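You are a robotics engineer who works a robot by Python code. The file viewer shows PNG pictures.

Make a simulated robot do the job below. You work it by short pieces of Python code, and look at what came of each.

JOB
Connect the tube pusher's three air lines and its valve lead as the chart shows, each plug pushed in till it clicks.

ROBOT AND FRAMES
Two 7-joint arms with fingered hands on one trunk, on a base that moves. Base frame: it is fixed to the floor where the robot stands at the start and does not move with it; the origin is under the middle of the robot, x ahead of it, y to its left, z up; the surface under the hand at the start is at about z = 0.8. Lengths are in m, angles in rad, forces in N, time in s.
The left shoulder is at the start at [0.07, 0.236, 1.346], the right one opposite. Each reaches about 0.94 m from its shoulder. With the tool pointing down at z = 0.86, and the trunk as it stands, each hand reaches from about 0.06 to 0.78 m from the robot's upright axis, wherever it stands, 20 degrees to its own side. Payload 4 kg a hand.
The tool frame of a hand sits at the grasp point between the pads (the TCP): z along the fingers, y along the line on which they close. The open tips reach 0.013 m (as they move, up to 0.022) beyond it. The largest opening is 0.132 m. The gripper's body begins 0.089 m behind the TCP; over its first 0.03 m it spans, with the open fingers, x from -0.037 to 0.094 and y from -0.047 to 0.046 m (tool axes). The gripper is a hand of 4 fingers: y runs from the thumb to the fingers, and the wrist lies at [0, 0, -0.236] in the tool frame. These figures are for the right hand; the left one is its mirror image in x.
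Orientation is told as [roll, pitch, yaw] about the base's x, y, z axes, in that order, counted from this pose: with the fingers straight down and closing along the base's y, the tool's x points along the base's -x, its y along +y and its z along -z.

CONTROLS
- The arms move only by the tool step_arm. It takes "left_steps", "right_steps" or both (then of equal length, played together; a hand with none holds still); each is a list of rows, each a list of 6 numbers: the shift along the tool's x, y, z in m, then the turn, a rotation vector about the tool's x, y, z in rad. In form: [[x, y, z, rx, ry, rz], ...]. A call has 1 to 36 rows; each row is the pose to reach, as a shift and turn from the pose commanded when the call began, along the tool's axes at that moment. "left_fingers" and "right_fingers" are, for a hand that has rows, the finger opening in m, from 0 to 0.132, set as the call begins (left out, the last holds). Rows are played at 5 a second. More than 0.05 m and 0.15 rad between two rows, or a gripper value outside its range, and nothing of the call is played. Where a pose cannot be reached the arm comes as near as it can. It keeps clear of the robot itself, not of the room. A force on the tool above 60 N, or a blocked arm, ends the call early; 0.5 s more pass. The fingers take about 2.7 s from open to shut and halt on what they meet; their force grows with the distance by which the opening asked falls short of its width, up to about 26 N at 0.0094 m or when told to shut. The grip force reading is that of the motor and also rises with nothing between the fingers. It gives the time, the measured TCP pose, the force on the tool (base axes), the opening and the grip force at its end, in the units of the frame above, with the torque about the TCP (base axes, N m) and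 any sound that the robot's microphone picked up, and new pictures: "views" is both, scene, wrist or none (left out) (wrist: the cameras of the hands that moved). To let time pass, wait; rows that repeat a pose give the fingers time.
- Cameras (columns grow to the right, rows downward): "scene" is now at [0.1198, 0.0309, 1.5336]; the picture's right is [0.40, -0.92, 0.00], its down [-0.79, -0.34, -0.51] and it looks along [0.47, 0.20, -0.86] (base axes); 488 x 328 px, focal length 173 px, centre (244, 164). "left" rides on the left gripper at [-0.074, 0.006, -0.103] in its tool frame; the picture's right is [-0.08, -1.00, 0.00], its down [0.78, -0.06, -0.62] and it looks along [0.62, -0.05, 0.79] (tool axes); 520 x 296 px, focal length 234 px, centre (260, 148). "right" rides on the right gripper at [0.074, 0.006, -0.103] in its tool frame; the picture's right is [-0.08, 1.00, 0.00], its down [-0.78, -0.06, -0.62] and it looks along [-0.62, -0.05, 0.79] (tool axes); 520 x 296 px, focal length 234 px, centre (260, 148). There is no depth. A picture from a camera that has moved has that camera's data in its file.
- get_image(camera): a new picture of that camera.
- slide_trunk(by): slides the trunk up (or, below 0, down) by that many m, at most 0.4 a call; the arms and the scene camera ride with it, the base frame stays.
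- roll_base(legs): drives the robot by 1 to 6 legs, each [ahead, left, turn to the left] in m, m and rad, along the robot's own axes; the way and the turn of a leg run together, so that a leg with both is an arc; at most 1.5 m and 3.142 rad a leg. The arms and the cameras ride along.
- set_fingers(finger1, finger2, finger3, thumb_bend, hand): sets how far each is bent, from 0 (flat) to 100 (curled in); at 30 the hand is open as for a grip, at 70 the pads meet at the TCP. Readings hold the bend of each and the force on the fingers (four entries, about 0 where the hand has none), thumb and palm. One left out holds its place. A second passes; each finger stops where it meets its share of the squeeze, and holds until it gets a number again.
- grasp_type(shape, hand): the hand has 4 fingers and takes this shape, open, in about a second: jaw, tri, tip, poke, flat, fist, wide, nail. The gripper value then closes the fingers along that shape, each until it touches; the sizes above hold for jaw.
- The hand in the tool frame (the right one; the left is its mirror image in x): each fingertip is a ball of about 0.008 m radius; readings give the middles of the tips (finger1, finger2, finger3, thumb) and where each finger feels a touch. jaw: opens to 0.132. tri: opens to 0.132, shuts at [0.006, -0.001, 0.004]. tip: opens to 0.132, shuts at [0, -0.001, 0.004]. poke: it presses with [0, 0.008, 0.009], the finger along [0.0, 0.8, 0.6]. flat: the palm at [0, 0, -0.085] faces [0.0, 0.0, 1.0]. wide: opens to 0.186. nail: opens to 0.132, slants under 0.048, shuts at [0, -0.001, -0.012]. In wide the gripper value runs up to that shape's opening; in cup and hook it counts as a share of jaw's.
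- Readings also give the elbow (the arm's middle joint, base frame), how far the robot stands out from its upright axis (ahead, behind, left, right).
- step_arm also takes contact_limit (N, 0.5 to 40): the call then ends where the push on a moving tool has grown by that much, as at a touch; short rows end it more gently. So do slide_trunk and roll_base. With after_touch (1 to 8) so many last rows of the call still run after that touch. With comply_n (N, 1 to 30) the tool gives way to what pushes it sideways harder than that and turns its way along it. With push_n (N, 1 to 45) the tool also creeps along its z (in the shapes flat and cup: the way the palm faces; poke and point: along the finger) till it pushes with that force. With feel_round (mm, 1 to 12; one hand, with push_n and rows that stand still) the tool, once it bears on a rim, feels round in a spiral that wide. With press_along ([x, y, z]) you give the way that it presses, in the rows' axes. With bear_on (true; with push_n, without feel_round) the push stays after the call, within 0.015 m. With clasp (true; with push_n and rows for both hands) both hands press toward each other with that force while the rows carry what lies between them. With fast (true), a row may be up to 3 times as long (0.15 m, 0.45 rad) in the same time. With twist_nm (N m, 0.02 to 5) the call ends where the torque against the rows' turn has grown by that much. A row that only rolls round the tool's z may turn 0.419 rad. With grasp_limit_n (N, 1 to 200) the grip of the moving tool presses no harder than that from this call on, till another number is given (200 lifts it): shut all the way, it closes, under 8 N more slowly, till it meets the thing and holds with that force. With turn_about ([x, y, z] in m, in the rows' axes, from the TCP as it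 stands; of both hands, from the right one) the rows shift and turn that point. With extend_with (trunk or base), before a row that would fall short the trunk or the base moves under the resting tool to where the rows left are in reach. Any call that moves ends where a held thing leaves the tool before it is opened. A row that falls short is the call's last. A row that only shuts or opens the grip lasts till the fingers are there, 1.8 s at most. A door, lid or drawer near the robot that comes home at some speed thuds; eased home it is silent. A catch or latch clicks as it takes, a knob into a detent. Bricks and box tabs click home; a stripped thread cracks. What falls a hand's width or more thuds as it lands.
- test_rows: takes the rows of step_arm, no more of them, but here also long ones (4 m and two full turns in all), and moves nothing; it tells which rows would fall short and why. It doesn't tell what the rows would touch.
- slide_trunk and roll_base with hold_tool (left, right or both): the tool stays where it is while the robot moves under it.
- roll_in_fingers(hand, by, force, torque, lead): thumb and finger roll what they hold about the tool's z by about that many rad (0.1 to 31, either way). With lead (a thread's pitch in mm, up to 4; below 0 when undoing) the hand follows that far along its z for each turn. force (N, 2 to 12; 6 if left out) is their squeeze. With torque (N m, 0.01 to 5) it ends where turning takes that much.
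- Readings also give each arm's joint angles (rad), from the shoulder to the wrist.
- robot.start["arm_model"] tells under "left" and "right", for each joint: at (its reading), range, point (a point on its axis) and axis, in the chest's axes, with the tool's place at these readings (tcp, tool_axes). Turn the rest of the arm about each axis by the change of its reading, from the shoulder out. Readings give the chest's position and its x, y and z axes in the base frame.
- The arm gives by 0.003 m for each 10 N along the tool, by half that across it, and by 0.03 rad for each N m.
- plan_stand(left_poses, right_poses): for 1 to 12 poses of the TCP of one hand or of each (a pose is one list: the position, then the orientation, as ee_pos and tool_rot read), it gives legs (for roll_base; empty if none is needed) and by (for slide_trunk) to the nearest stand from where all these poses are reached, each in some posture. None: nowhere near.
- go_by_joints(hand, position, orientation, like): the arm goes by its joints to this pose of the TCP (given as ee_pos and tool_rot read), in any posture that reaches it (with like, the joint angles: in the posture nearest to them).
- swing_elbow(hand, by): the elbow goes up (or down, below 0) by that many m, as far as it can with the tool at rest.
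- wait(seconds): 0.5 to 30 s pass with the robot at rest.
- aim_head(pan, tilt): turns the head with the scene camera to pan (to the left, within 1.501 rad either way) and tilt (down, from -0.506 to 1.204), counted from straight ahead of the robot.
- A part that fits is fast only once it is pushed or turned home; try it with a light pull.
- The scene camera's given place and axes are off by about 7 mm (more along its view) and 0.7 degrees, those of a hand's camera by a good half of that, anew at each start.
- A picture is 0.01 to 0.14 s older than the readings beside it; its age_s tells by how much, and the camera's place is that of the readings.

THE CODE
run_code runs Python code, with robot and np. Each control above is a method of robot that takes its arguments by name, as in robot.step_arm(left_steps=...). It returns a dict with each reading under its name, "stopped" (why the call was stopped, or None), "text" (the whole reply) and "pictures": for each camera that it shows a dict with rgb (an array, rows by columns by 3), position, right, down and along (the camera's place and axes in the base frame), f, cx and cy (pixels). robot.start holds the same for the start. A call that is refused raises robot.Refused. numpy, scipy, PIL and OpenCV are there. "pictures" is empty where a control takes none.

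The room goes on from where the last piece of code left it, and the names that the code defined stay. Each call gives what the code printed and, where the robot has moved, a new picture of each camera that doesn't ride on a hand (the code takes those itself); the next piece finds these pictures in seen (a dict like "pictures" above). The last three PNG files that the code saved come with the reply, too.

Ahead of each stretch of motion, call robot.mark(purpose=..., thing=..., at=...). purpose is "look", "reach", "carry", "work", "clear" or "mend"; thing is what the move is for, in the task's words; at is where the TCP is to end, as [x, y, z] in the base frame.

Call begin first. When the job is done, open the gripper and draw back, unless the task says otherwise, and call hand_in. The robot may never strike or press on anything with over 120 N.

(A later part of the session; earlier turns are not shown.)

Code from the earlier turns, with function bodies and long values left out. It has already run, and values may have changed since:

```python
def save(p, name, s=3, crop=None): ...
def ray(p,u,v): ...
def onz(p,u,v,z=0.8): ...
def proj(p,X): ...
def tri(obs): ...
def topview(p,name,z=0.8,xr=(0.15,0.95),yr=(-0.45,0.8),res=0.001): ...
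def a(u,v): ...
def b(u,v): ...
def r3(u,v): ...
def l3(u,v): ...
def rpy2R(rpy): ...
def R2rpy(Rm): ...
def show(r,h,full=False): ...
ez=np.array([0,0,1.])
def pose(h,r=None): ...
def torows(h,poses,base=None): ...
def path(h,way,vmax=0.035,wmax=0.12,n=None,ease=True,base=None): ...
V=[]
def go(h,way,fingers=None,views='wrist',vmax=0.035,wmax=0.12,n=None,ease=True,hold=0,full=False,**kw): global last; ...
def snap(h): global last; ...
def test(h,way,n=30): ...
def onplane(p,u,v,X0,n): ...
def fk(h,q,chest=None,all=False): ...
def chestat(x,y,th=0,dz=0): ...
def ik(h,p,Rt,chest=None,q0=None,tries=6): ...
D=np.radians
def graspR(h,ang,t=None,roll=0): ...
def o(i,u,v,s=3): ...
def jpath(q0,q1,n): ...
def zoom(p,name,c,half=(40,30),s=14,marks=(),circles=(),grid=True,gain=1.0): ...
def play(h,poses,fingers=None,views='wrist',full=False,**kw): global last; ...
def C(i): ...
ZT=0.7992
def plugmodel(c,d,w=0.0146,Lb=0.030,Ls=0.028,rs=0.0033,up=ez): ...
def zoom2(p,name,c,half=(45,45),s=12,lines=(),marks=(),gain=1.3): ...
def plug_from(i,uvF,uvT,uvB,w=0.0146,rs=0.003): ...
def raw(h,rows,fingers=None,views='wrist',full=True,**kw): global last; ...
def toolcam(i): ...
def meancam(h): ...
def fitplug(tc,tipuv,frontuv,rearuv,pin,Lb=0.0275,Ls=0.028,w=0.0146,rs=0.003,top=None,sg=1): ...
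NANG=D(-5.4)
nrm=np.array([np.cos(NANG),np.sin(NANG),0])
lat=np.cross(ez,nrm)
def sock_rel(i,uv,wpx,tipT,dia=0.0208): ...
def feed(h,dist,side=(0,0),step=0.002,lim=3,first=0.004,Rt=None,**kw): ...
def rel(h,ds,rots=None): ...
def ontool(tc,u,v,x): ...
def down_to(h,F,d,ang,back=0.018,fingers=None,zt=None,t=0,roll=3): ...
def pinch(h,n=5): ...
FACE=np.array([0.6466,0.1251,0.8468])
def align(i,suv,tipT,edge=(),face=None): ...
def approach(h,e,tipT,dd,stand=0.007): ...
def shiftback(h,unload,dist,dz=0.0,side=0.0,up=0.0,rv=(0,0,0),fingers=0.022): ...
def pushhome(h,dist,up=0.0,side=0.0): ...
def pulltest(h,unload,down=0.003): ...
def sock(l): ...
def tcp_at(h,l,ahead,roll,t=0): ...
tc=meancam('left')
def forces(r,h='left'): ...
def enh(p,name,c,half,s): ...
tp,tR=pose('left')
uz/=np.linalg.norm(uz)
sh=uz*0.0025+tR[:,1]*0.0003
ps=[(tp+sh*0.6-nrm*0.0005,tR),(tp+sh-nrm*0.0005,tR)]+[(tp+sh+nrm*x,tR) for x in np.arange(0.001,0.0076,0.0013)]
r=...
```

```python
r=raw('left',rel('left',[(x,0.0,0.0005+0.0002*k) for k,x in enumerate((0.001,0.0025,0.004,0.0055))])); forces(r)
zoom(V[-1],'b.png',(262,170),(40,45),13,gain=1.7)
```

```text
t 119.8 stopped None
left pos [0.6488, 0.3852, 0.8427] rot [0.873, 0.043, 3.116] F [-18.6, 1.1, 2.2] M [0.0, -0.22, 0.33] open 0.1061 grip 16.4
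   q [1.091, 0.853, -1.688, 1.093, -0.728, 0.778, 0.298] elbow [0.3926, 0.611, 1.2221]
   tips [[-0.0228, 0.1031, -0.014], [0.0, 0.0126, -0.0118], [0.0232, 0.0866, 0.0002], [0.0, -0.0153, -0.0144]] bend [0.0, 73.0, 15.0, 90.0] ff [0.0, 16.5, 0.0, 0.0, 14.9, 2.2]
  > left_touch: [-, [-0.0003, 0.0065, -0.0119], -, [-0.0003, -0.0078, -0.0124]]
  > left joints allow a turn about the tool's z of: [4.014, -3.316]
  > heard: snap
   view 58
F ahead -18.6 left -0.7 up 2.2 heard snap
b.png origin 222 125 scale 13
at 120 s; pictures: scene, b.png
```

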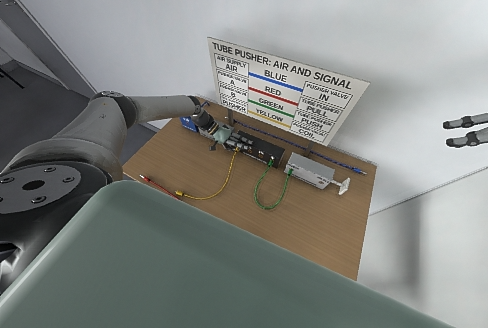

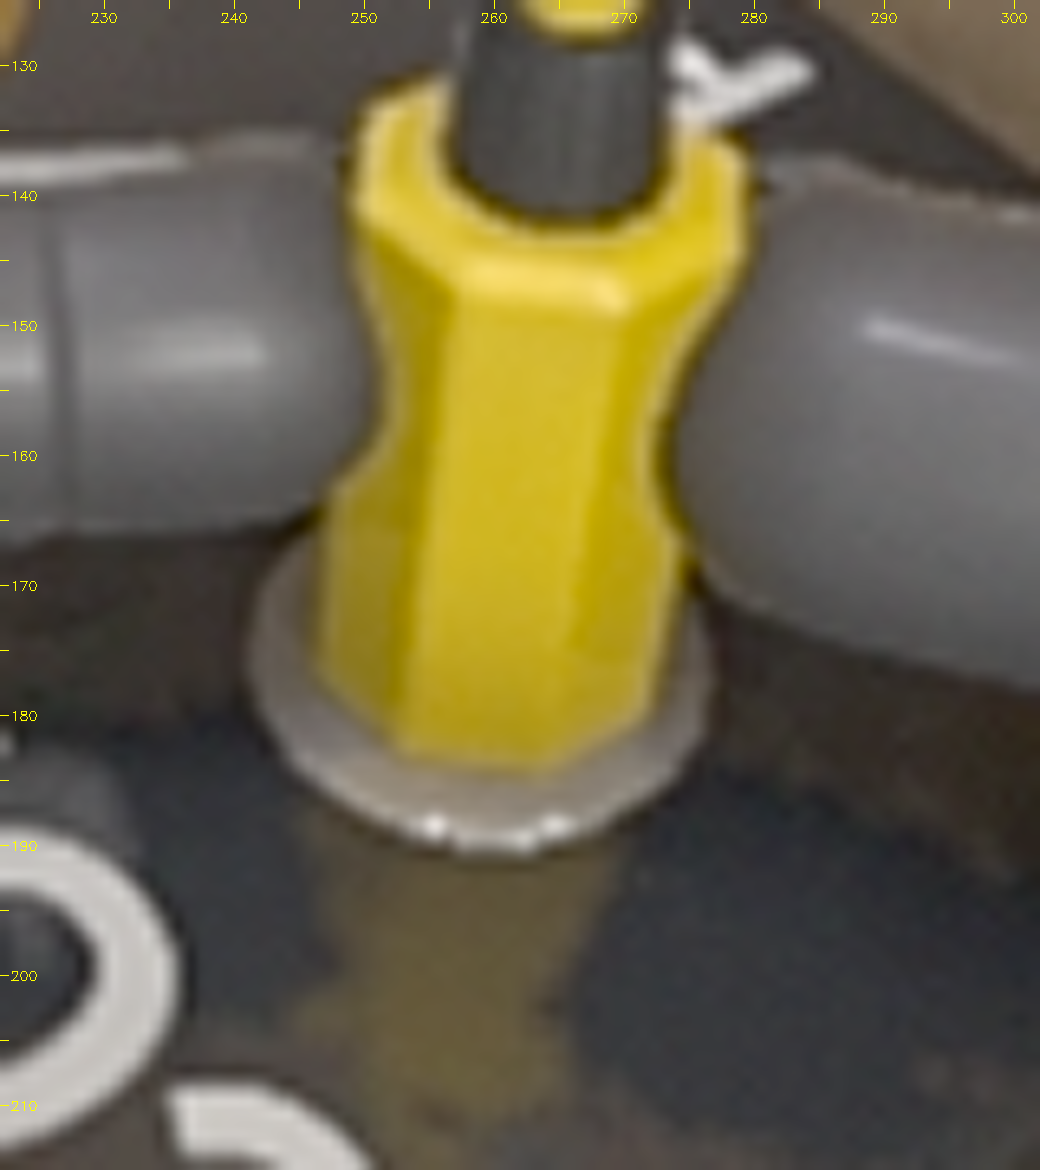

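```python
r=raw('left',rel('left',[(-0.013*s,0,-0.002*s) for s in (0.35,0.7,0.9,1)])); forces(r)
zoom(V[-1],'b.png',(262,170),(40,45),9,gain=1.7)
p=snap('scene'); topview(p,'a.png',z=0.806,xr=(0.28,0.78),yr=(-0.1,0.9),res=0.00065)
```

```text
t 120.8 stopped None
left pos [0.6469, 0.3848, 0.8431] rot [0.877, 0.053, 3.112] F [4.8, -0.5, 0.5] M [-0.02, 0.07, -0.02] open 0.1062 grip 15.8
   q [1.084, 0.876, -1.677, 1.129, -0.719, 0.761, 0.297] elbow [0.3884, 0.6156, 1.2233]
   tips [[-0.0228, 0.1031, -0.014], [0.0, 0.0126, -0.0118], [0.0234, 0.088, 0.0004], [0.0, -0.0153, -0.0144]] bend [0.0, 73.0, 15.0, 90.0] ff [0.0, 15.3, 0.0, 0.1, 15.6, 0.0]
  > left_touch: [-, [0.0, 0.0075, -0.0125], -, [0.0001, -0.0079, -0.0134]]
  > left joints allow a turn about the tool's z of: [4.014, -3.142]
   view 59
F ahead 4.8 left -0.0 up 0.5 heard None
b.png origin 222 125 scale 9
   view 60
at 121 s; pictures: scene, b.png, a.png
```

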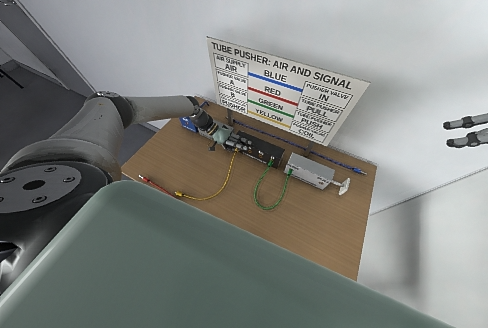

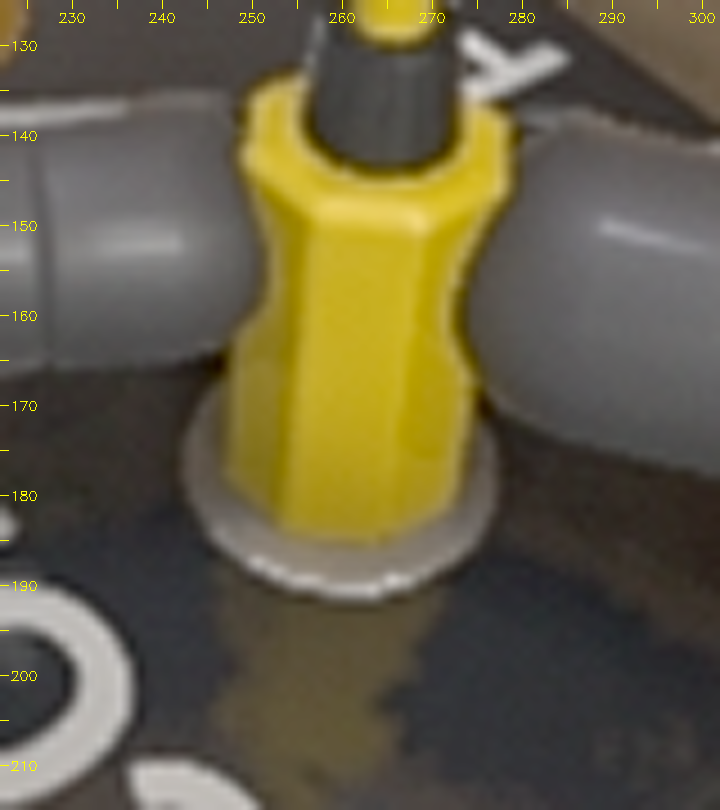

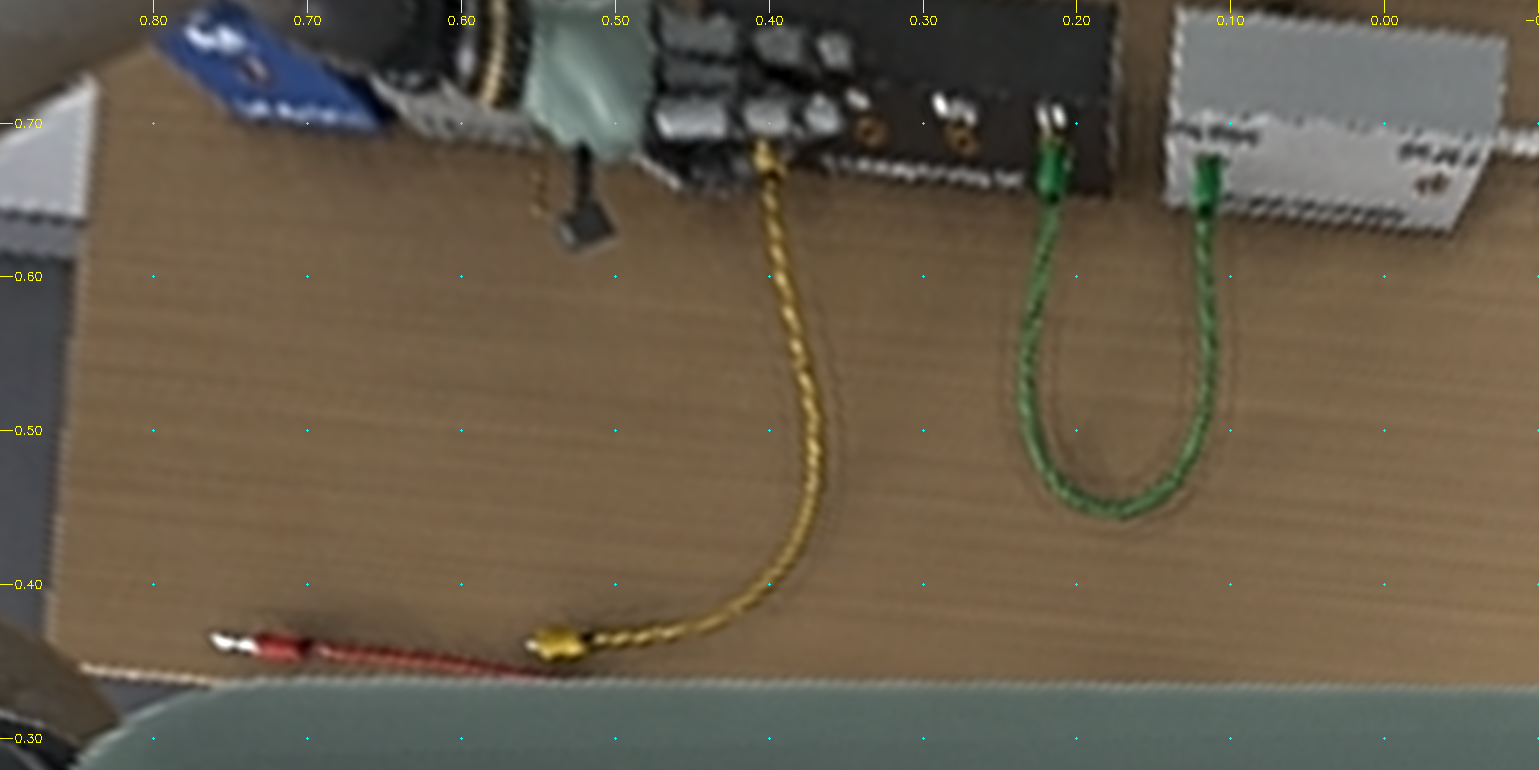

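```python
robot.mark(purpose='clear',thing='yellow plug in COIL',at=[0.61,0.41,0.865])
r=raw('left',rel('left',[(0.001,0,0),(0.002,0,0),(0.0,0,0)]),fingers=0.026,views='none')
G=np.array([0.359,0.715,0.81]); ang=D(84); d=np.array([np.cos(ang),np.sin(ang),0])
robot.mark(purpose='reach',thing='red air line, left plug',at=[0.359,0.712,0.80])
p0,R_=pose('left')
way=[(p0-R_[:,2]*0.022-nrm*0.025,R_),(np.array([0.52,0.56,0.89]),graspR('left',D(35),0,D(-22))),(np.r_[(G-d*0.012)[:2],0.846],graspR('left',ang,0,D(-1)))]
t=test('left',way+[(np.r_[G[:2],0.796],graspR('left',ang,0,D(-1)))],28)
if 'every row' in t['text'] and r['left_opening']>0.02 and r['left_shape']=='nail':
    r=go('left',way,vmax=0.033,wmax=0.12,full=True); save(V[-1],'a.png',3)
    zoom(V[-1],'b.png',(262,135),(50,55),10,gain=1.3)
print(r['left_shape'])
```

```text
t 121.8 stopped None
left pos [0.6439, 0.3857, 0.8419] rot [0.874, 0.052, 3.109] F [-0.4, 0.2, 0.8] M [-0.02, -0.01, -0.01] open 0.02 grip 0.0
   q [1.082, 0.88, -1.677, 1.134, -0.721, 0.759, 0.297] elbow [0.385, 0.6177, 1.2258]
   tips [[-0.0218, 0.1026, -0.0123], [0.0004, 0.0177, -0.0113], [0.0227, 0.0858, 0.0011], [0.0, -0.0198, -0.0132]] bend [0.0, 70.0, 17.0, 51.0] ff [0.0, 0.0, 0.0, 0.0, 0.0, 0.0]
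  > left joints allow a turn about the tool's z of: [4.014, -3.142]
every row is in reach
left fingertips at the last pose, as now bent (base frame): [[0.46, 0.681, 0.81], [0.377, 0.713, 0.807], [0.448, 0.729, 0.796], [0.34, 0.717, 0.809]]
nail
at 122 s; pictures: scene
```

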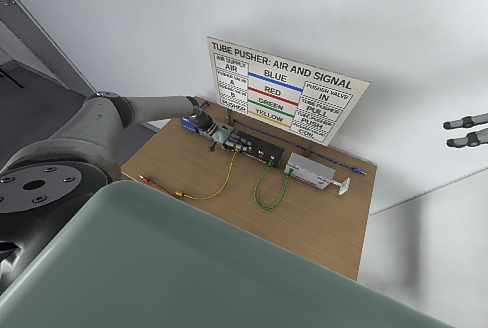

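```python
r=go('left',way,fingers=0.03,vmax=0.033,wmax=0.12,full=True); save(V[-1],'a.png',3)
zoom(V[-1],'b.png',(262,135),(50,55),10,gain=1.3)
```

```text
t 126.5 stopped None
left pos [0.3579, 0.7027, 0.8449] rot [0.02, -0.008, -1.676] F [-0.8, 1.3, -0.5] M [-0.01, 0.02, -0.02] open 0.0299 grip 0.0
   q [0.88, 1.74, -1.649, 1.869, -0.784, -0.093, 1.55] elbow [0.1472, 0.7211, 1.3574]
   tips [[-0.0231, 0.1023, -0.0106], [0.0004, 0.0234, -0.0103], [0.0228, 0.1021, -0.0117], [-0.0003, -0.0256, -0.0118]] bend [1.0, 66.0, 2.0, 50.0] ff [0.0, 0.0, 0.0, 0.0, 0.1, 0.0]
  > left joints allow a turn about the tool's z of: [4.538, -1.396]
   rows 18 miss [ 0.0002 -0.0004 -0.0011]
   view 61
b.png origin 212 80 scale 10
at 127 s; pictures: scene, a.png, b.png
```

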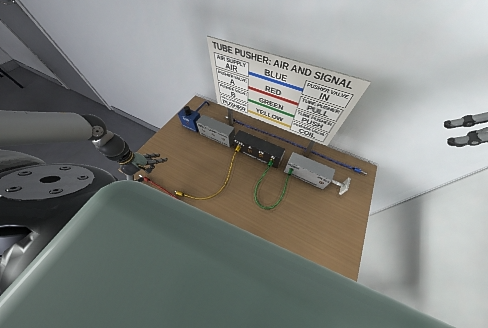

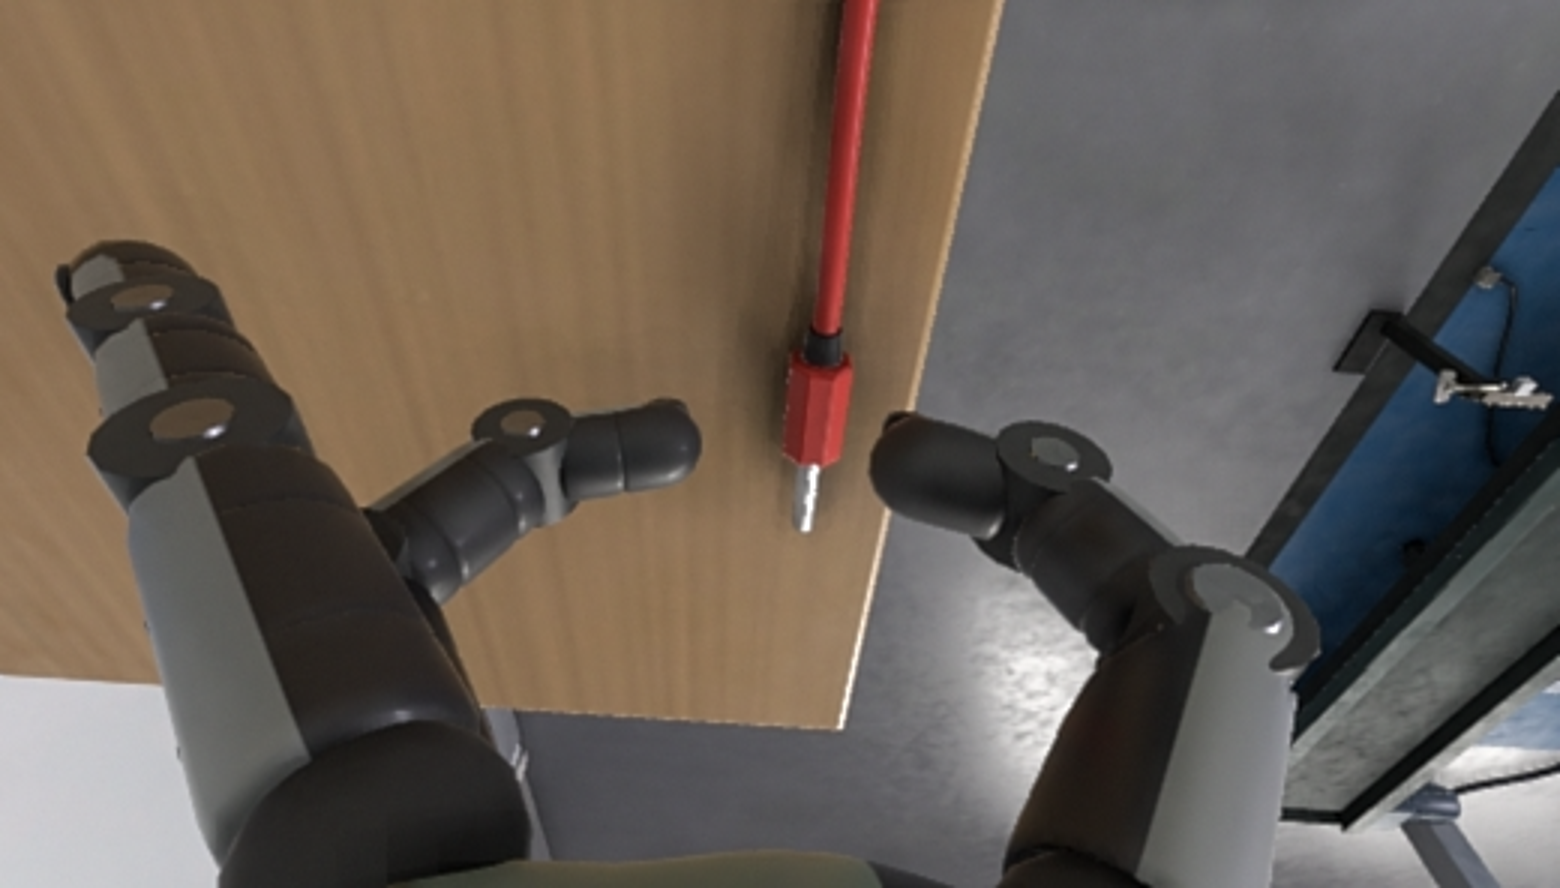

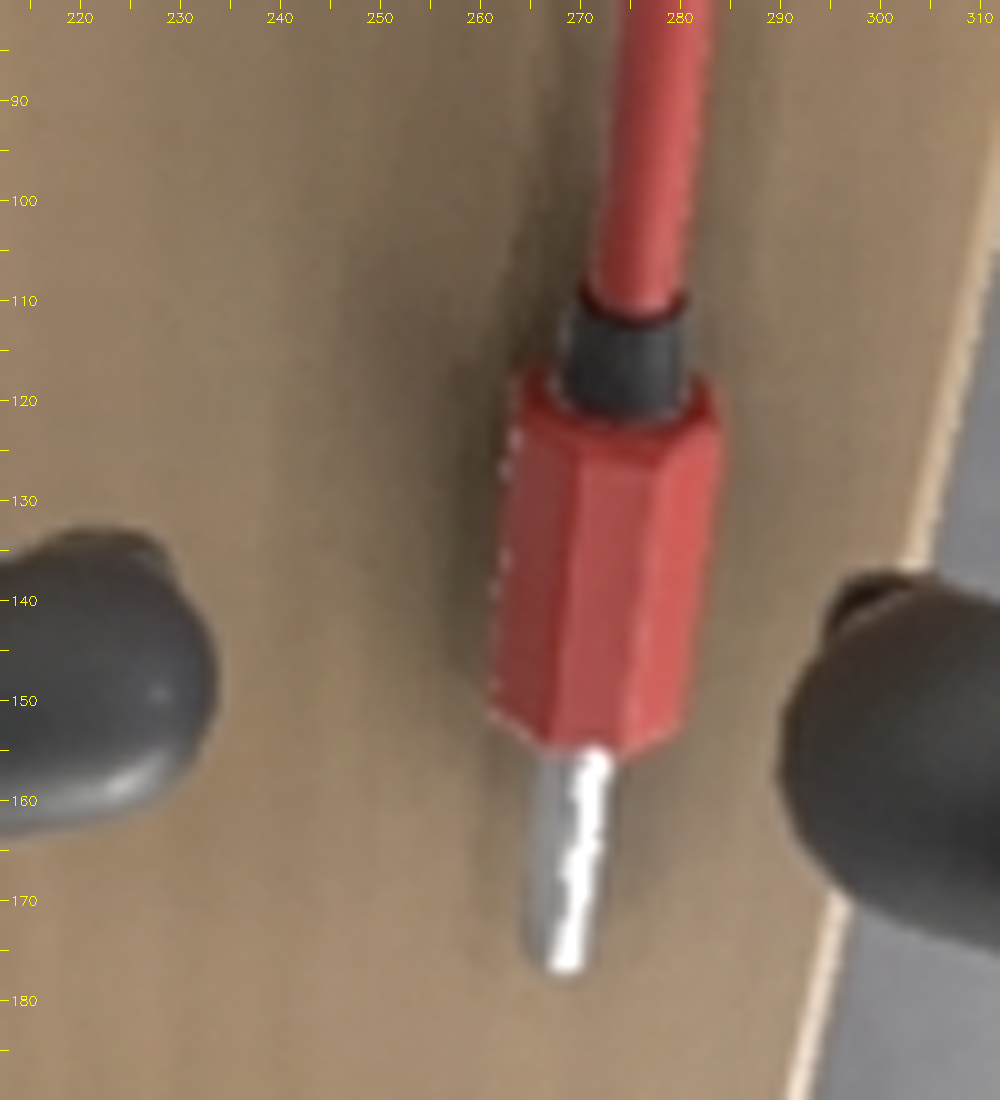

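```python
F,d,ang=plug_from(61,(270.6,155.0),(267.8,177.8),(273.7,126.2))
print('edge',onz(C(61),304,135,ZT),onz(C(61),293,185,ZT))
s_=np.cross(d,ez)
r=down_to('left',F+s_*0.001,d,ang,back=0.019,fingers=0.024,roll=2)
zoom2(C(len(V)-1),'a.png',(262,165),(60,50),10,lines=plugmodel(F-ez*0.0073,d,Lb=0.028,rs=0.003))
```

```text
front [0.3541 0.7403 0.8138] ang 85.38156621840552 body 0.02602691635916735 stem 0.028770157125641755
edge [0.3275 0.7321 0.7992] [0.3328 0.7888 0.7992]
t 130.2 stopped stopped in row 15 (left hand): the force on the tool changed by as much as was asked; the commanded pose now lies on the row's line, as far along as the tool got
left pos [0.3563, 0.721, 0.7978] rot [0.031, 0.007, -1.652] F [0.0, 0.4, 0.5] M [-0.01, 0.03, -0.04] open 0.0236 grip 0.2
   q [0.815, 1.651, -1.716, 1.737, -0.637, -0.082, 1.532] elbow [0.1693, 0.7233, 1.3324]
   tips [[-0.0225, 0.102, -0.0122], [0.0, 0.0192, -0.011], [0.0234, 0.1012, -0.01], [-0.0001, -0.0221, -0.0124]] bend [1.0, 69.0, 2.0, 52.0] ff [0.0, 0.0, 0.0, 0.0, 0.8, 0.1]
  > left_touch: [-, -, -, [-0.0005, -0.0207, -0.0038]]
  > left joints allow a turn about the tool's z of: [4.538, -1.396]
  > stopped in row 15 (left hand): the force on the tool changed by as much as was asked; the commanded pose now lies on the row's line, as far along as the tool got
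   rows 17 miss [ 0.0004 -0.0001  0.0096]
   view 62
a.png origin 202 115 scale 10
at 130 s; pictures: scene, a.png
```

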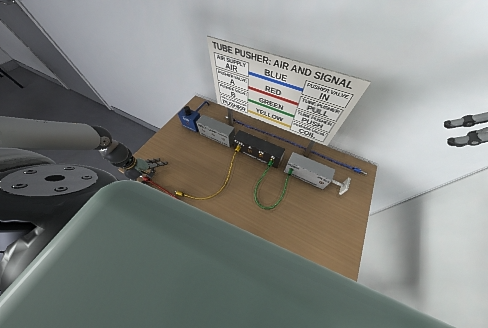

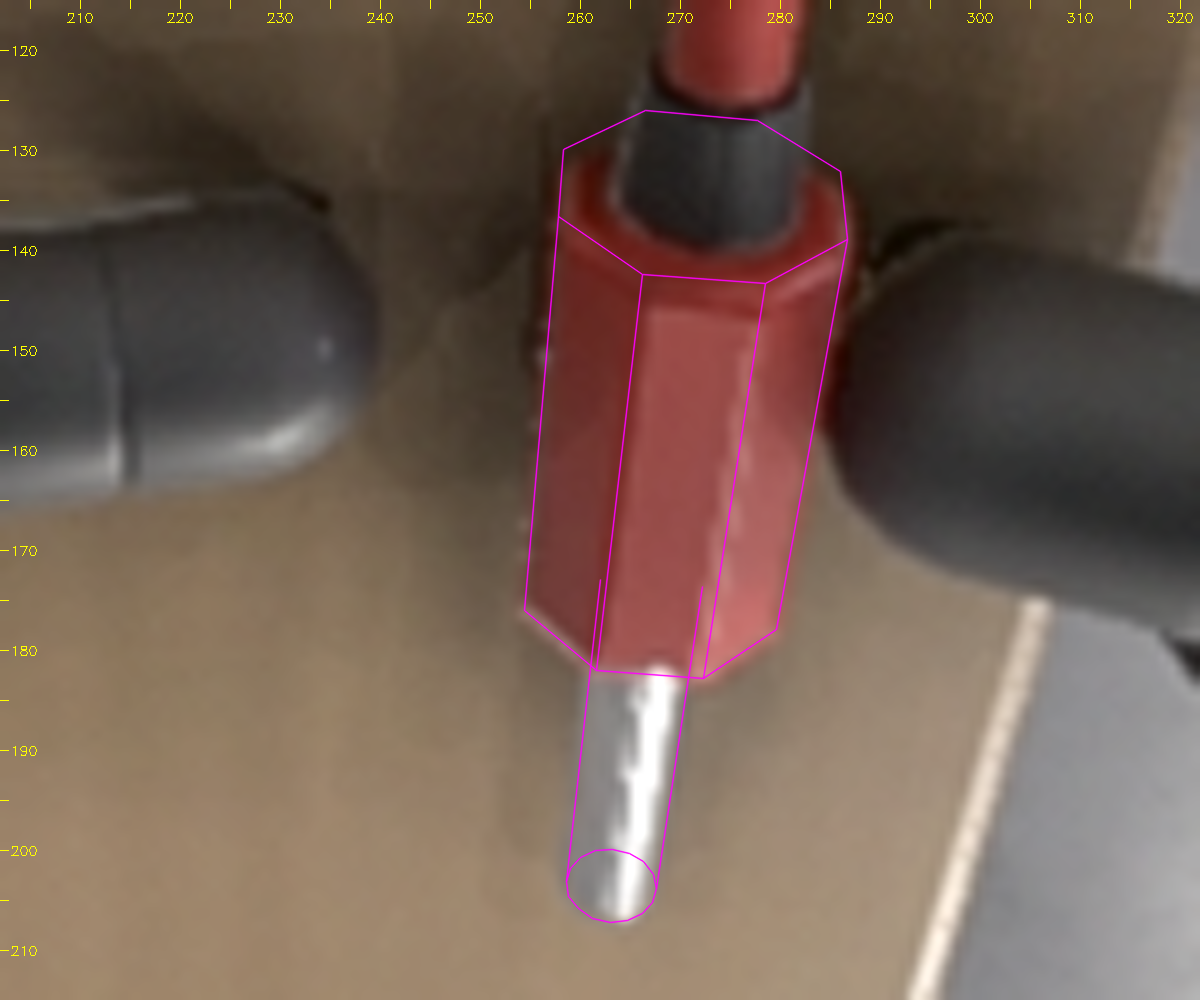

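```python
r=raw('left',[[0,-0.001,0,0,0,0]]+[[0,-0.002,0,0,0,0]]*4,fingers=0.0,push_n=3,grasp_limit_n=5)
zoom(V[-1],'b.png',(262,165),(60,50),8,gain=1.3)
SA=FACE+lat*0.207
if 0.008<r['left_opening']<0.016:
    robot.mark(purpose='carry',thing='red air line plug to PUSHER VALVE A',at=list(map(float,SA-nrm*0.05-ez*0.01)))
    r=raw('left',rel('left',[(0.002*k,0,z) for k,z in enumerate((0.007,0.015,0.023,0.031))]))
    zoom(V[-1],'a.png',(262,165),(60,50),10,gain=1.3)
```

```text
t 132.7 stopped None
left pos [0.3557, 0.7214, 0.7983] rot [0.047, 0.006, -1.649] F [0.5, 1.0, 4.0] M [-0.07, -0.34, 0.03] open 0.0106 grip 4.8
   q [0.808, 1.66, -1.721, 1.745, -0.613, -0.08, 1.529] elbow [0.1676, 0.7148, 1.3351]
   tips [[-0.0229, 0.092, -0.0027], [0.0004, 0.0115, -0.0114], [0.0226, 0.0936, -0.0042], [0.0002, -0.0173, -0.0133]] bend [11.0, 73.0, 10.0, 55.0] ff [3.5, 4.1, 0.7, 0.1, 4.0, 0.0]
  > left_touch: [[-0.0228, 0.0918, 0.0038], [-0.0004, 0.006, -0.0112], [0.0239, 0.093, 0.0028], [0.0001, -0.0081, -0.0115]]
  > left joints allow a turn about the tool's z of: [4.538, -1.396]
   view 63
b.png origin 202 115 scale 8
t 134.0 stopped None
left pos [0.3597, 0.7211, 0.8271] rot [0.034, 0.007, -1.653] F [-0.3, 0.3, -1.0] M [0.0, -0.02, -0.03] open 0.0106 grip 5.4
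   q [0.836, 1.71, -1.662, 1.798, -0.714, -0.08, 1.539] elbow [0.1545, 0.7186, 1.3498]
   tips [[-0.0231, 0.0865, -0.0003], [0.0004, 0.0115, -0.0114], [0.0231, 0.0915, -0.0035], [0.0002, -0.0173, -0.0133]] bend [16.0, 73.0, 12.0, 55.0] ff [0.0, 4.0, 0.0, 0.0, 3.9, 0.0]
  > left_touch: [-, [0.0006, 0.0061, -0.0103], -, [0.0004, -0.0095, -0.0117]]
  > left joints allow a turn about the tool's z of: [4.538, -1.396]
   view 64
a.png origin 202 115 scale 10
at 134 s; pictures: scene, b.png, a.png
```

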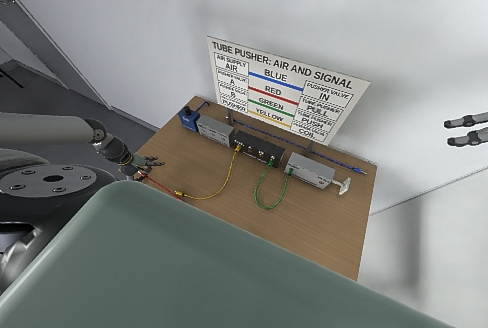

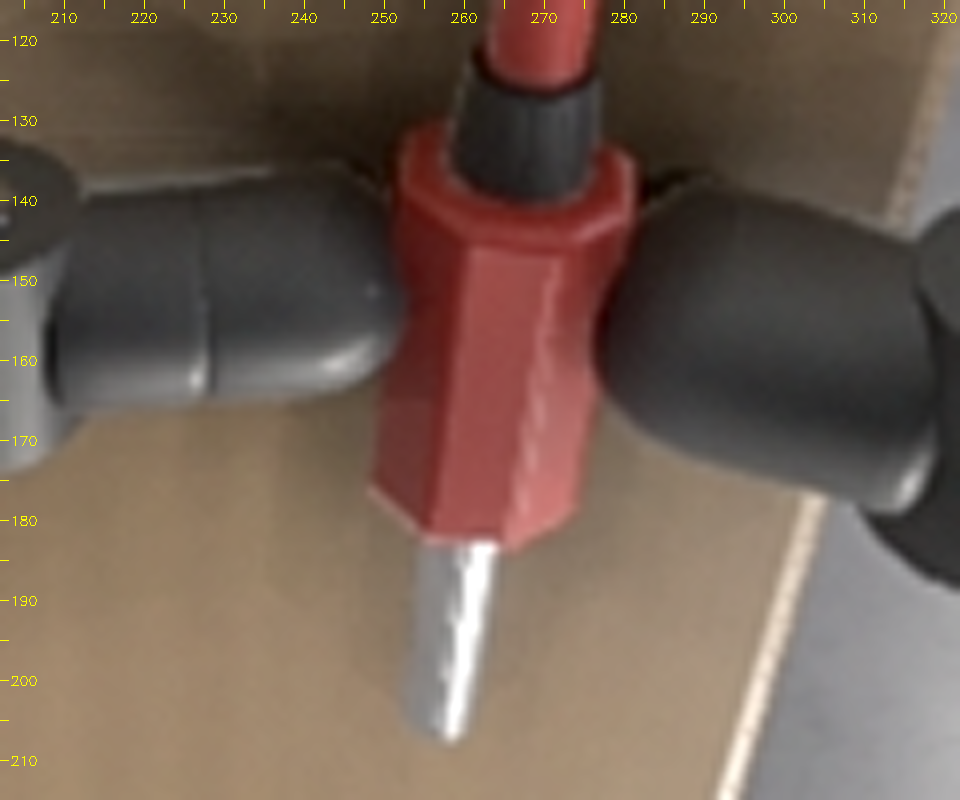

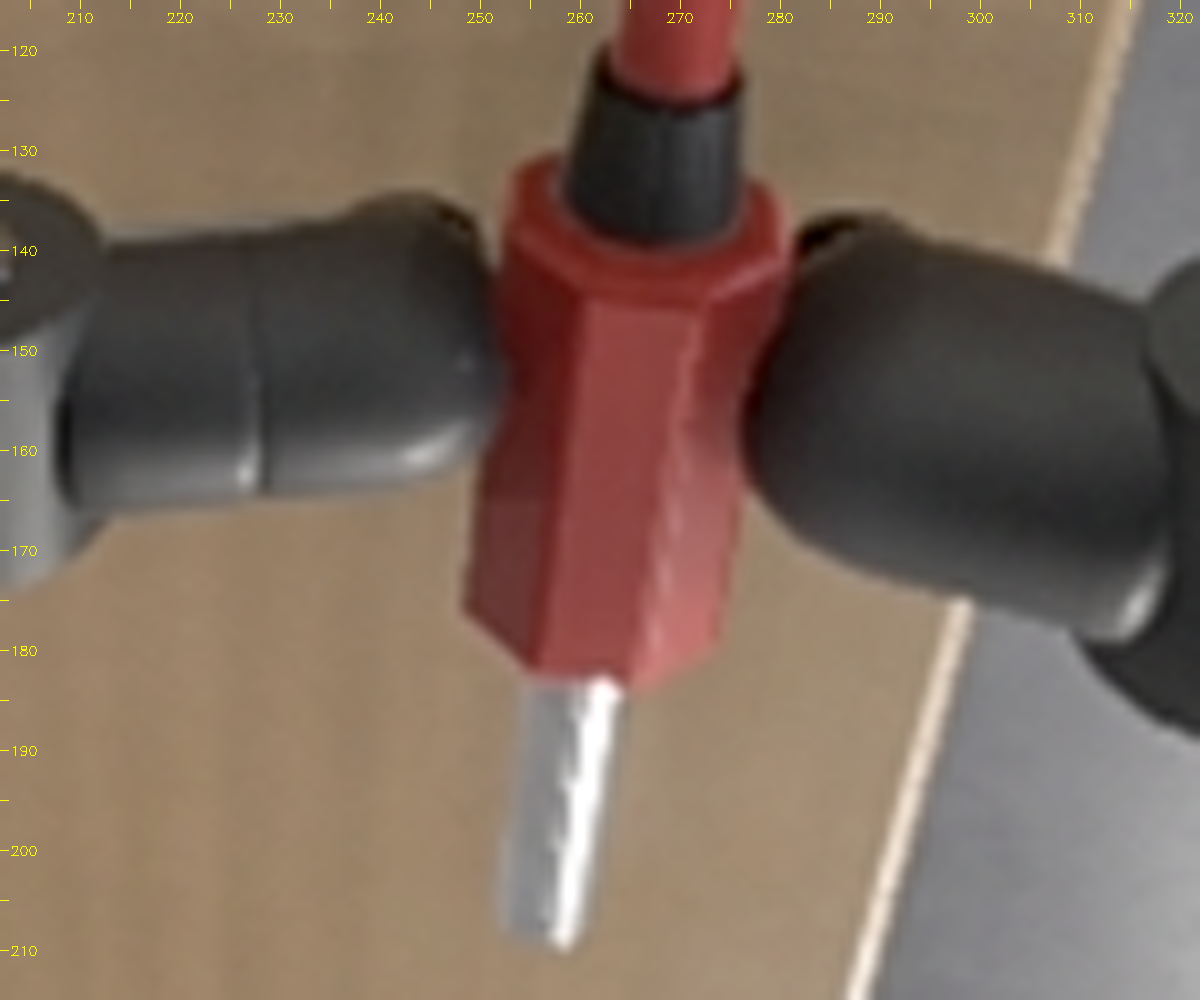

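```python
Ri=graspR('left',NANG,D(-2),D(-4))
tipT=np.array([0.045,-0.0005,-0.0135])
tg=SA-nrm*0.036-Ri@tipT
way=[(np.array([0.395,0.69,0.92]),graspR('left',D(80),0,D(-2))),(np.array([0.505,0.585,0.955]),graspR('left',D(58),0,D(-2))),(np.array([0.565,0.43,0.915]),graspR('left',D(22),0,D(-3))),(tg+ez*0.025+lat*0.006,graspR('left',D(-2),D(-1),D(-4))),(tg,Ri)]
t=test('left',way+[(tg+nrm*0.06,Ri)],30)
if 'every row' in t['text']:
    r=go('left',way,fingers=0.0,grasp_limit_n=15,vmax=0.025,wmax=0.10,full=True); save(V[-1],'a.png',3)
    zoom(V[-1],'b.png',(260,190),(45,65),10,gain=1.4)
```

```text
every row is in reach
left fingertips at the last pose, as now bent (base frame): [[0.616, 0.249, 0.844], [0.646, 0.321, 0.849], [0.661, 0.239, 0.845], [0.649, 0.35, 0.848]]
t 140.0 stopped None
left pos [0.5853, 0.3385, 0.8372] rot [0.074, -0.03, 3.048] F [0.8, -0.4, -1.1] M [-0.03, 0.0, 0.01] open 0.0086 grip 15.5
   q [1.288, 0.709, -1.766, 1.651, -1.171, -0.173, 0.82] elbow [0.4409, 0.5742, 1.254]
   tips [[-0.0235, 0.0864, -0.0001], [0.0002, 0.0115, -0.0112], [0.0226, 0.0776, 0.0045], [0.0001, -0.0157, -0.0137]] bend [16.0, 73.0, 26.0, 56.0] ff [0.1, 12.9, 0.1, 0.0, 13.1, 0.0]
  > left_touch: [-, [-0.0004, 0.0062, -0.0111], -, [-0.0002, -0.0095, -0.0131]]
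  > left joints allow a turn about the tool's z of: [4.014, -2.269]
   rows 25 miss [0.0004 0.001  0.0023]
   view 65
b.png origin 215 125 scale 10
at 140 s; pictures: scene, a.png, b.png
```

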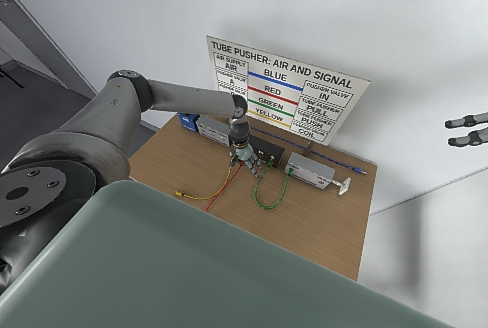

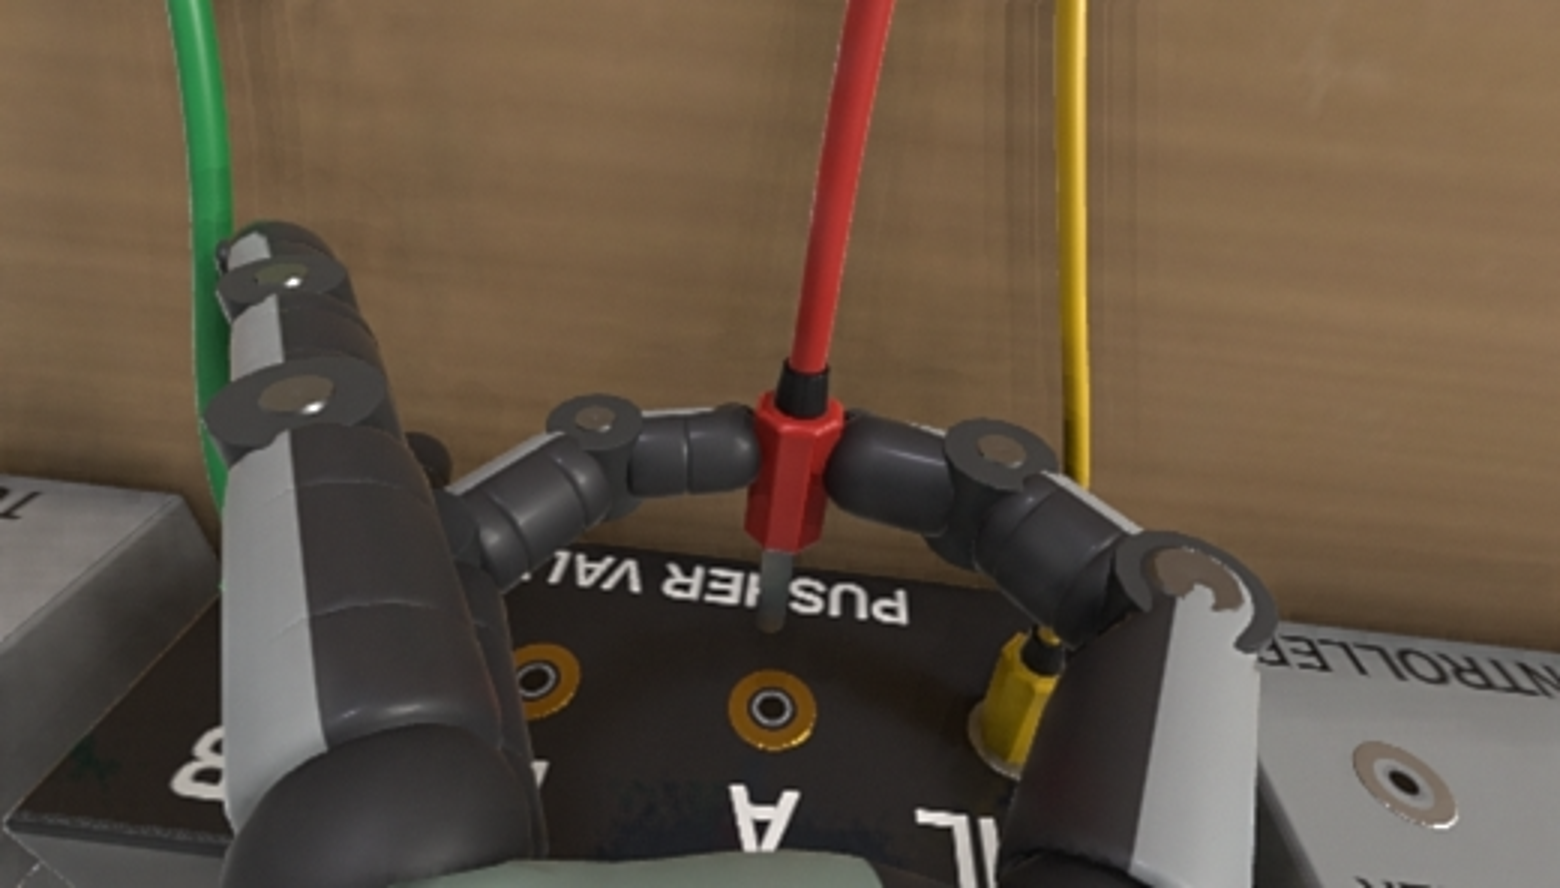

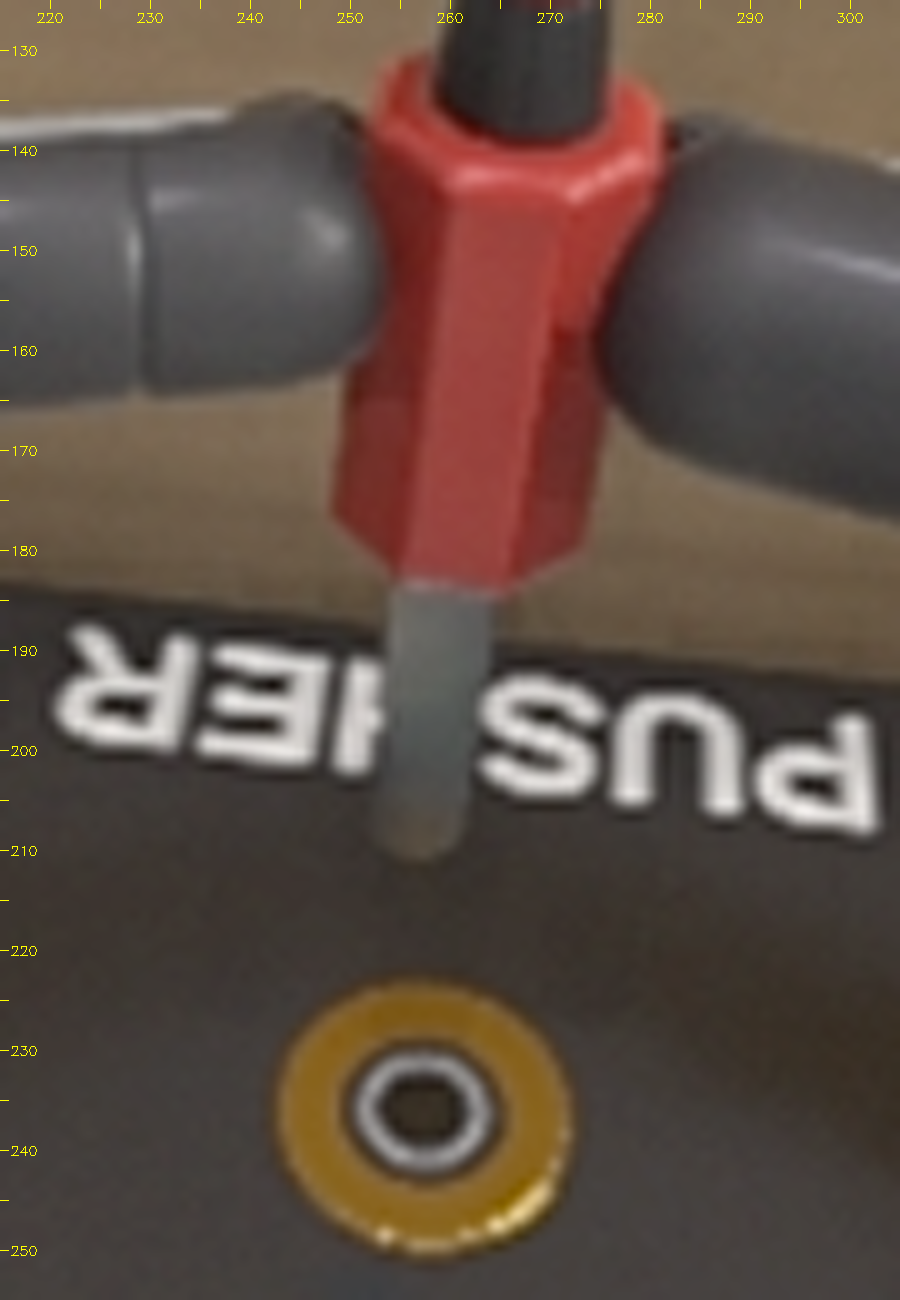

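```python
c,dd,tipT=fitplug(tc,(256.8,211.2),(260.0,183.8),(266.0,144.3),(0,-0.0015,-0.012),top=0.0073,Lb=0.0265)
print('plug dir',pose('left')[1]@dd)
A_=align(65,(257.4,236.1),tipT,edge=[(216,183.2),(240,186),(275,190.2),(304,193.4)])
for dia in (0.0209,0.0214): sock_rel(65,(257.4,236.1),29.7,tipT,dia)
print('B ref'); 
for dia in (0.0209,0.0214): sock_rel(32,(254,234.7),30.3,np.array([0.0451,-0.0011,-0.0144]),dia); sock_rel(33,(258.4,215.8),33.0,np.array([0.0451,-0.0008,-0.0146]),dia)
X=onplane(C(65),1404/3,783/3,FACE,nrm); print('ctrl right socket',X,(X-FACE)@lat)
```

```text
front [ 0.0168 -0.0005 -0.0125] pitch up 2.0 yaw 0.5 tip [ 0.0448 -0.0002 -0.0135] res [-0.5 -0.2  1.2  0.5 -0.7 -0.3  0.4  0.1]
plug dir [ 0.9949 -0.1003  0.0055]
edge offs [-0.002  -0.0018 -0.0013 -0.0013]
plane [0.6664 0.335  0.846 ] ahead,left,up [ 0.0359  0.0029 -0.0032]
height [0.6652 0.3351 0.8468] ahead,left,up [ 0.0347  0.0029 -0.0024]
edge [0.6648 0.3351 0.8471] ahead,left,up [ 0.0343  0.0029 -0.0022]
socket [0.6593 0.3355 0.8507] from tip: ahead 0.0288 left 0.0027 up 0.0015
socket [0.6628 0.3353 0.8484] from tip: ahead 0.0323 left 0.0028 up -0.0008
B ref
socket [0.6495 0.219  0.851 ] from tip: ahead 0.0249 left 0.0003 up 0.0025
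socket [0.6509 0.2188 0.8494] from tip: ahead 0.0034 left 0.0017 up 0.0018
socket [0.6529 0.2179 0.8489] from tip: ahead 0.0284 left -0.0004 up 0.0003
socket [0.6536 0.2177 0.8472] from tip: ahead 0.0063 left 0.0010 up -0.0004
ctrl right socket [0.6809 0.4875 0.8479] 0.3639904683357083
at 140 s; pictures: none, as the robot has not moved
```

```python
r=approach('left',np.array([0.0328,0.0028,-0.0009]),tipT,dd,stand=0.006)
zoom(V[-1],'b.png',(260,195),(40,42),13,gain=1.4)
```

```text
t 144.5 stopped None
left pos [0.6132, 0.3395, 0.8355] rot [0.067, -0.039, 3.055] F [-0.6, 0.2, -0.5] M [0.0, -0.04, -0.03] open 0.0088 grip 15.1
   q [1.299, 0.658, -1.759, 1.532, -1.182, -0.129, 0.77] elbow [0.4534, 0.5586, 1.2575]
   tips [[-0.0235, 0.0864, -0.0001], [0.0002, 0.0115, -0.0112], [0.0226, 0.0776, 0.0045], [0.0001, -0.0157, -0.0137]] bend [16.0, 73.0, 26.0, 56.0] ff [0.1, 13.6, 0.1, 0.0, 13.7, 0.0]
  > left_touch: [-, [0.0, 0.0068, -0.0106], -, [0.0001, -0.009, -0.0132]]
  > left joints allow a turn about the tool's z of: [4.014, -2.269]
   rows 5 miss [ 0.001  0.001 -0.001]
   view 66
b.png origin 220 153 scale 13
at 145 s; pictures: scene, b.png
```

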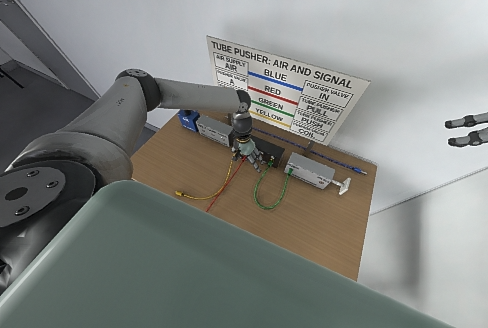

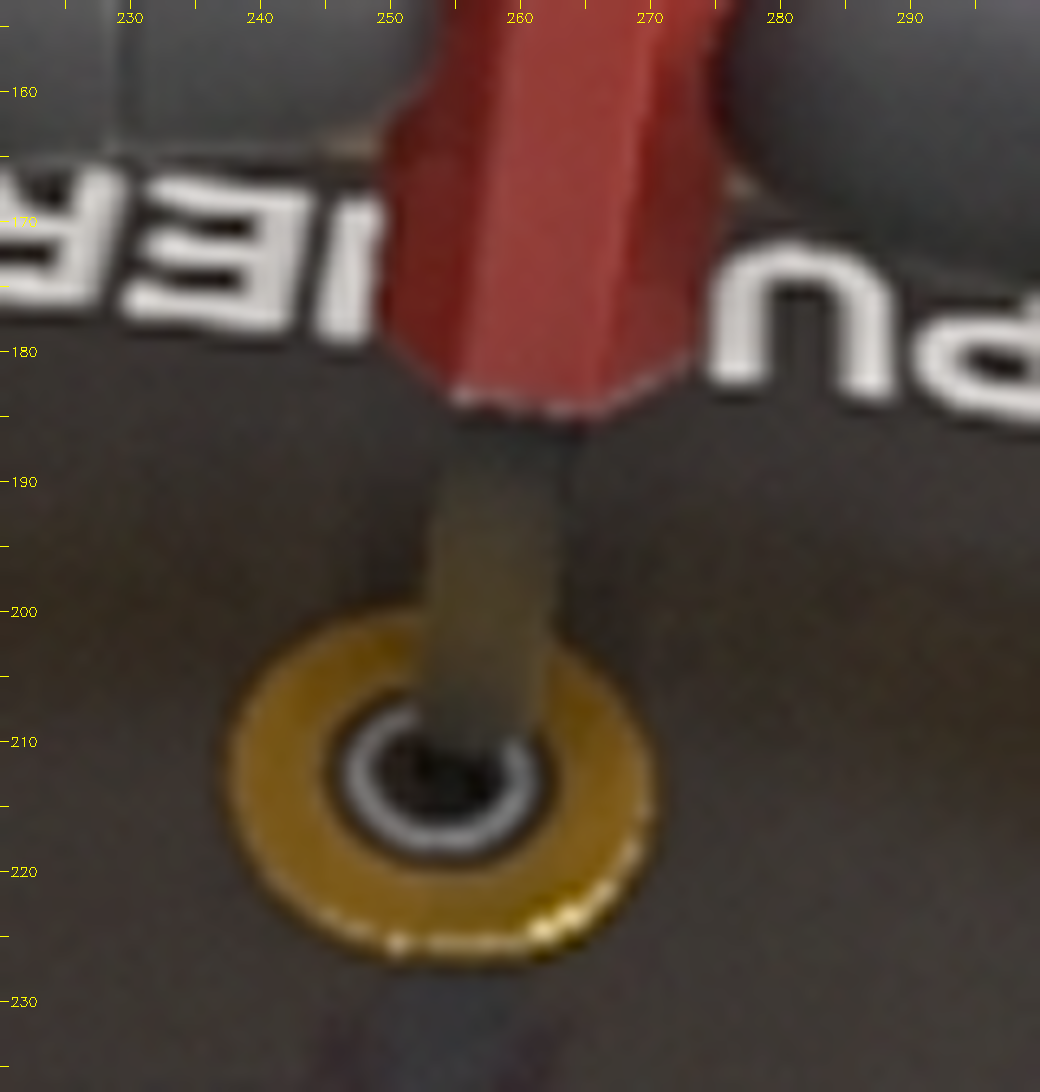

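```python
X,e=sock_rel(66,(253.9,212.6),33.1,tipT,0.0214); e=np.array([e@nrm,e@lat,e[2]])
robot.mark(purpose='work',thing='push red plug into PUSHER VALVE A',at=list(map(float,SA-nrm*0.037-ez*0.008)))
def stage1(h,e,depth=0.0105,extra=0.003):
    xs=[0.0005,max(0.001,e[0]-0.002)]+list(np.arange(e[0],e[0]+depth+extra,0.002))+[e[0]+depth+extra]
    ds=[(x,e[1]*(0.6 if k==0 else 1),e[2]*(0.6 if k==0 else 1)+max(0,x-e[0]-0.004)*0.12) for k,x in enumerate(xs)]
    tp,_=pose(h); r=raw(h,rel(h,ds),contact_limit=10); forces(r,h); print('went',(pose(h)[0]-tp)@nrm,'of which in',(pose(h)[0]-tp)@nrm-e[0]); return r
r=stage1('left',e)
zoom(V[-1],'b.png',(260,175),(45,48),11,gain=1.4)
```

```text
socket [0.6631 0.3349 0.8477] from tip: ahead 0.0048 left -0.0014 up 0.0005
t 147.1 stopped None
left pos [0.6281, 0.3362, 0.8371] rot [0.068, -0.037, 3.053] F [-8.6, 2.4, 3.0] M [-0.06, -0.15, -0.02] open 0.0087 grip 14.8
   q [1.306, 0.621, -1.756, 1.464, -1.19, -0.103, 0.742] elbow [0.4568, 0.5465, 1.2552]
   tips [[-0.0235, 0.0864, -0.0001], [0.0002, 0.0115, -0.0112], [0.0226, 0.0776, 0.0045], [0.0001, -0.0157, -0.0137]] bend [16.0, 74.0, 27.0, 56.0] ff [0.0, 14.2, 0.7, 0.0, 15.0, 0.0]
  > left_touch: [-, [-0.0002, 0.0062, -0.0121], [0.0317, 0.0559, -0.0521], [-0.0001, -0.0091, -0.013]]
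  > left joints allow a turn about the tool's z of: [4.014, -2.443]
   view 67
F ahead -8.8 left 1.6 up 3.0 heard None
went 0.015144430706537017 of which in 0.010347368243136661
b.png origin 215 127 scale 11
at 147 s; pictures: scene, b.png
```

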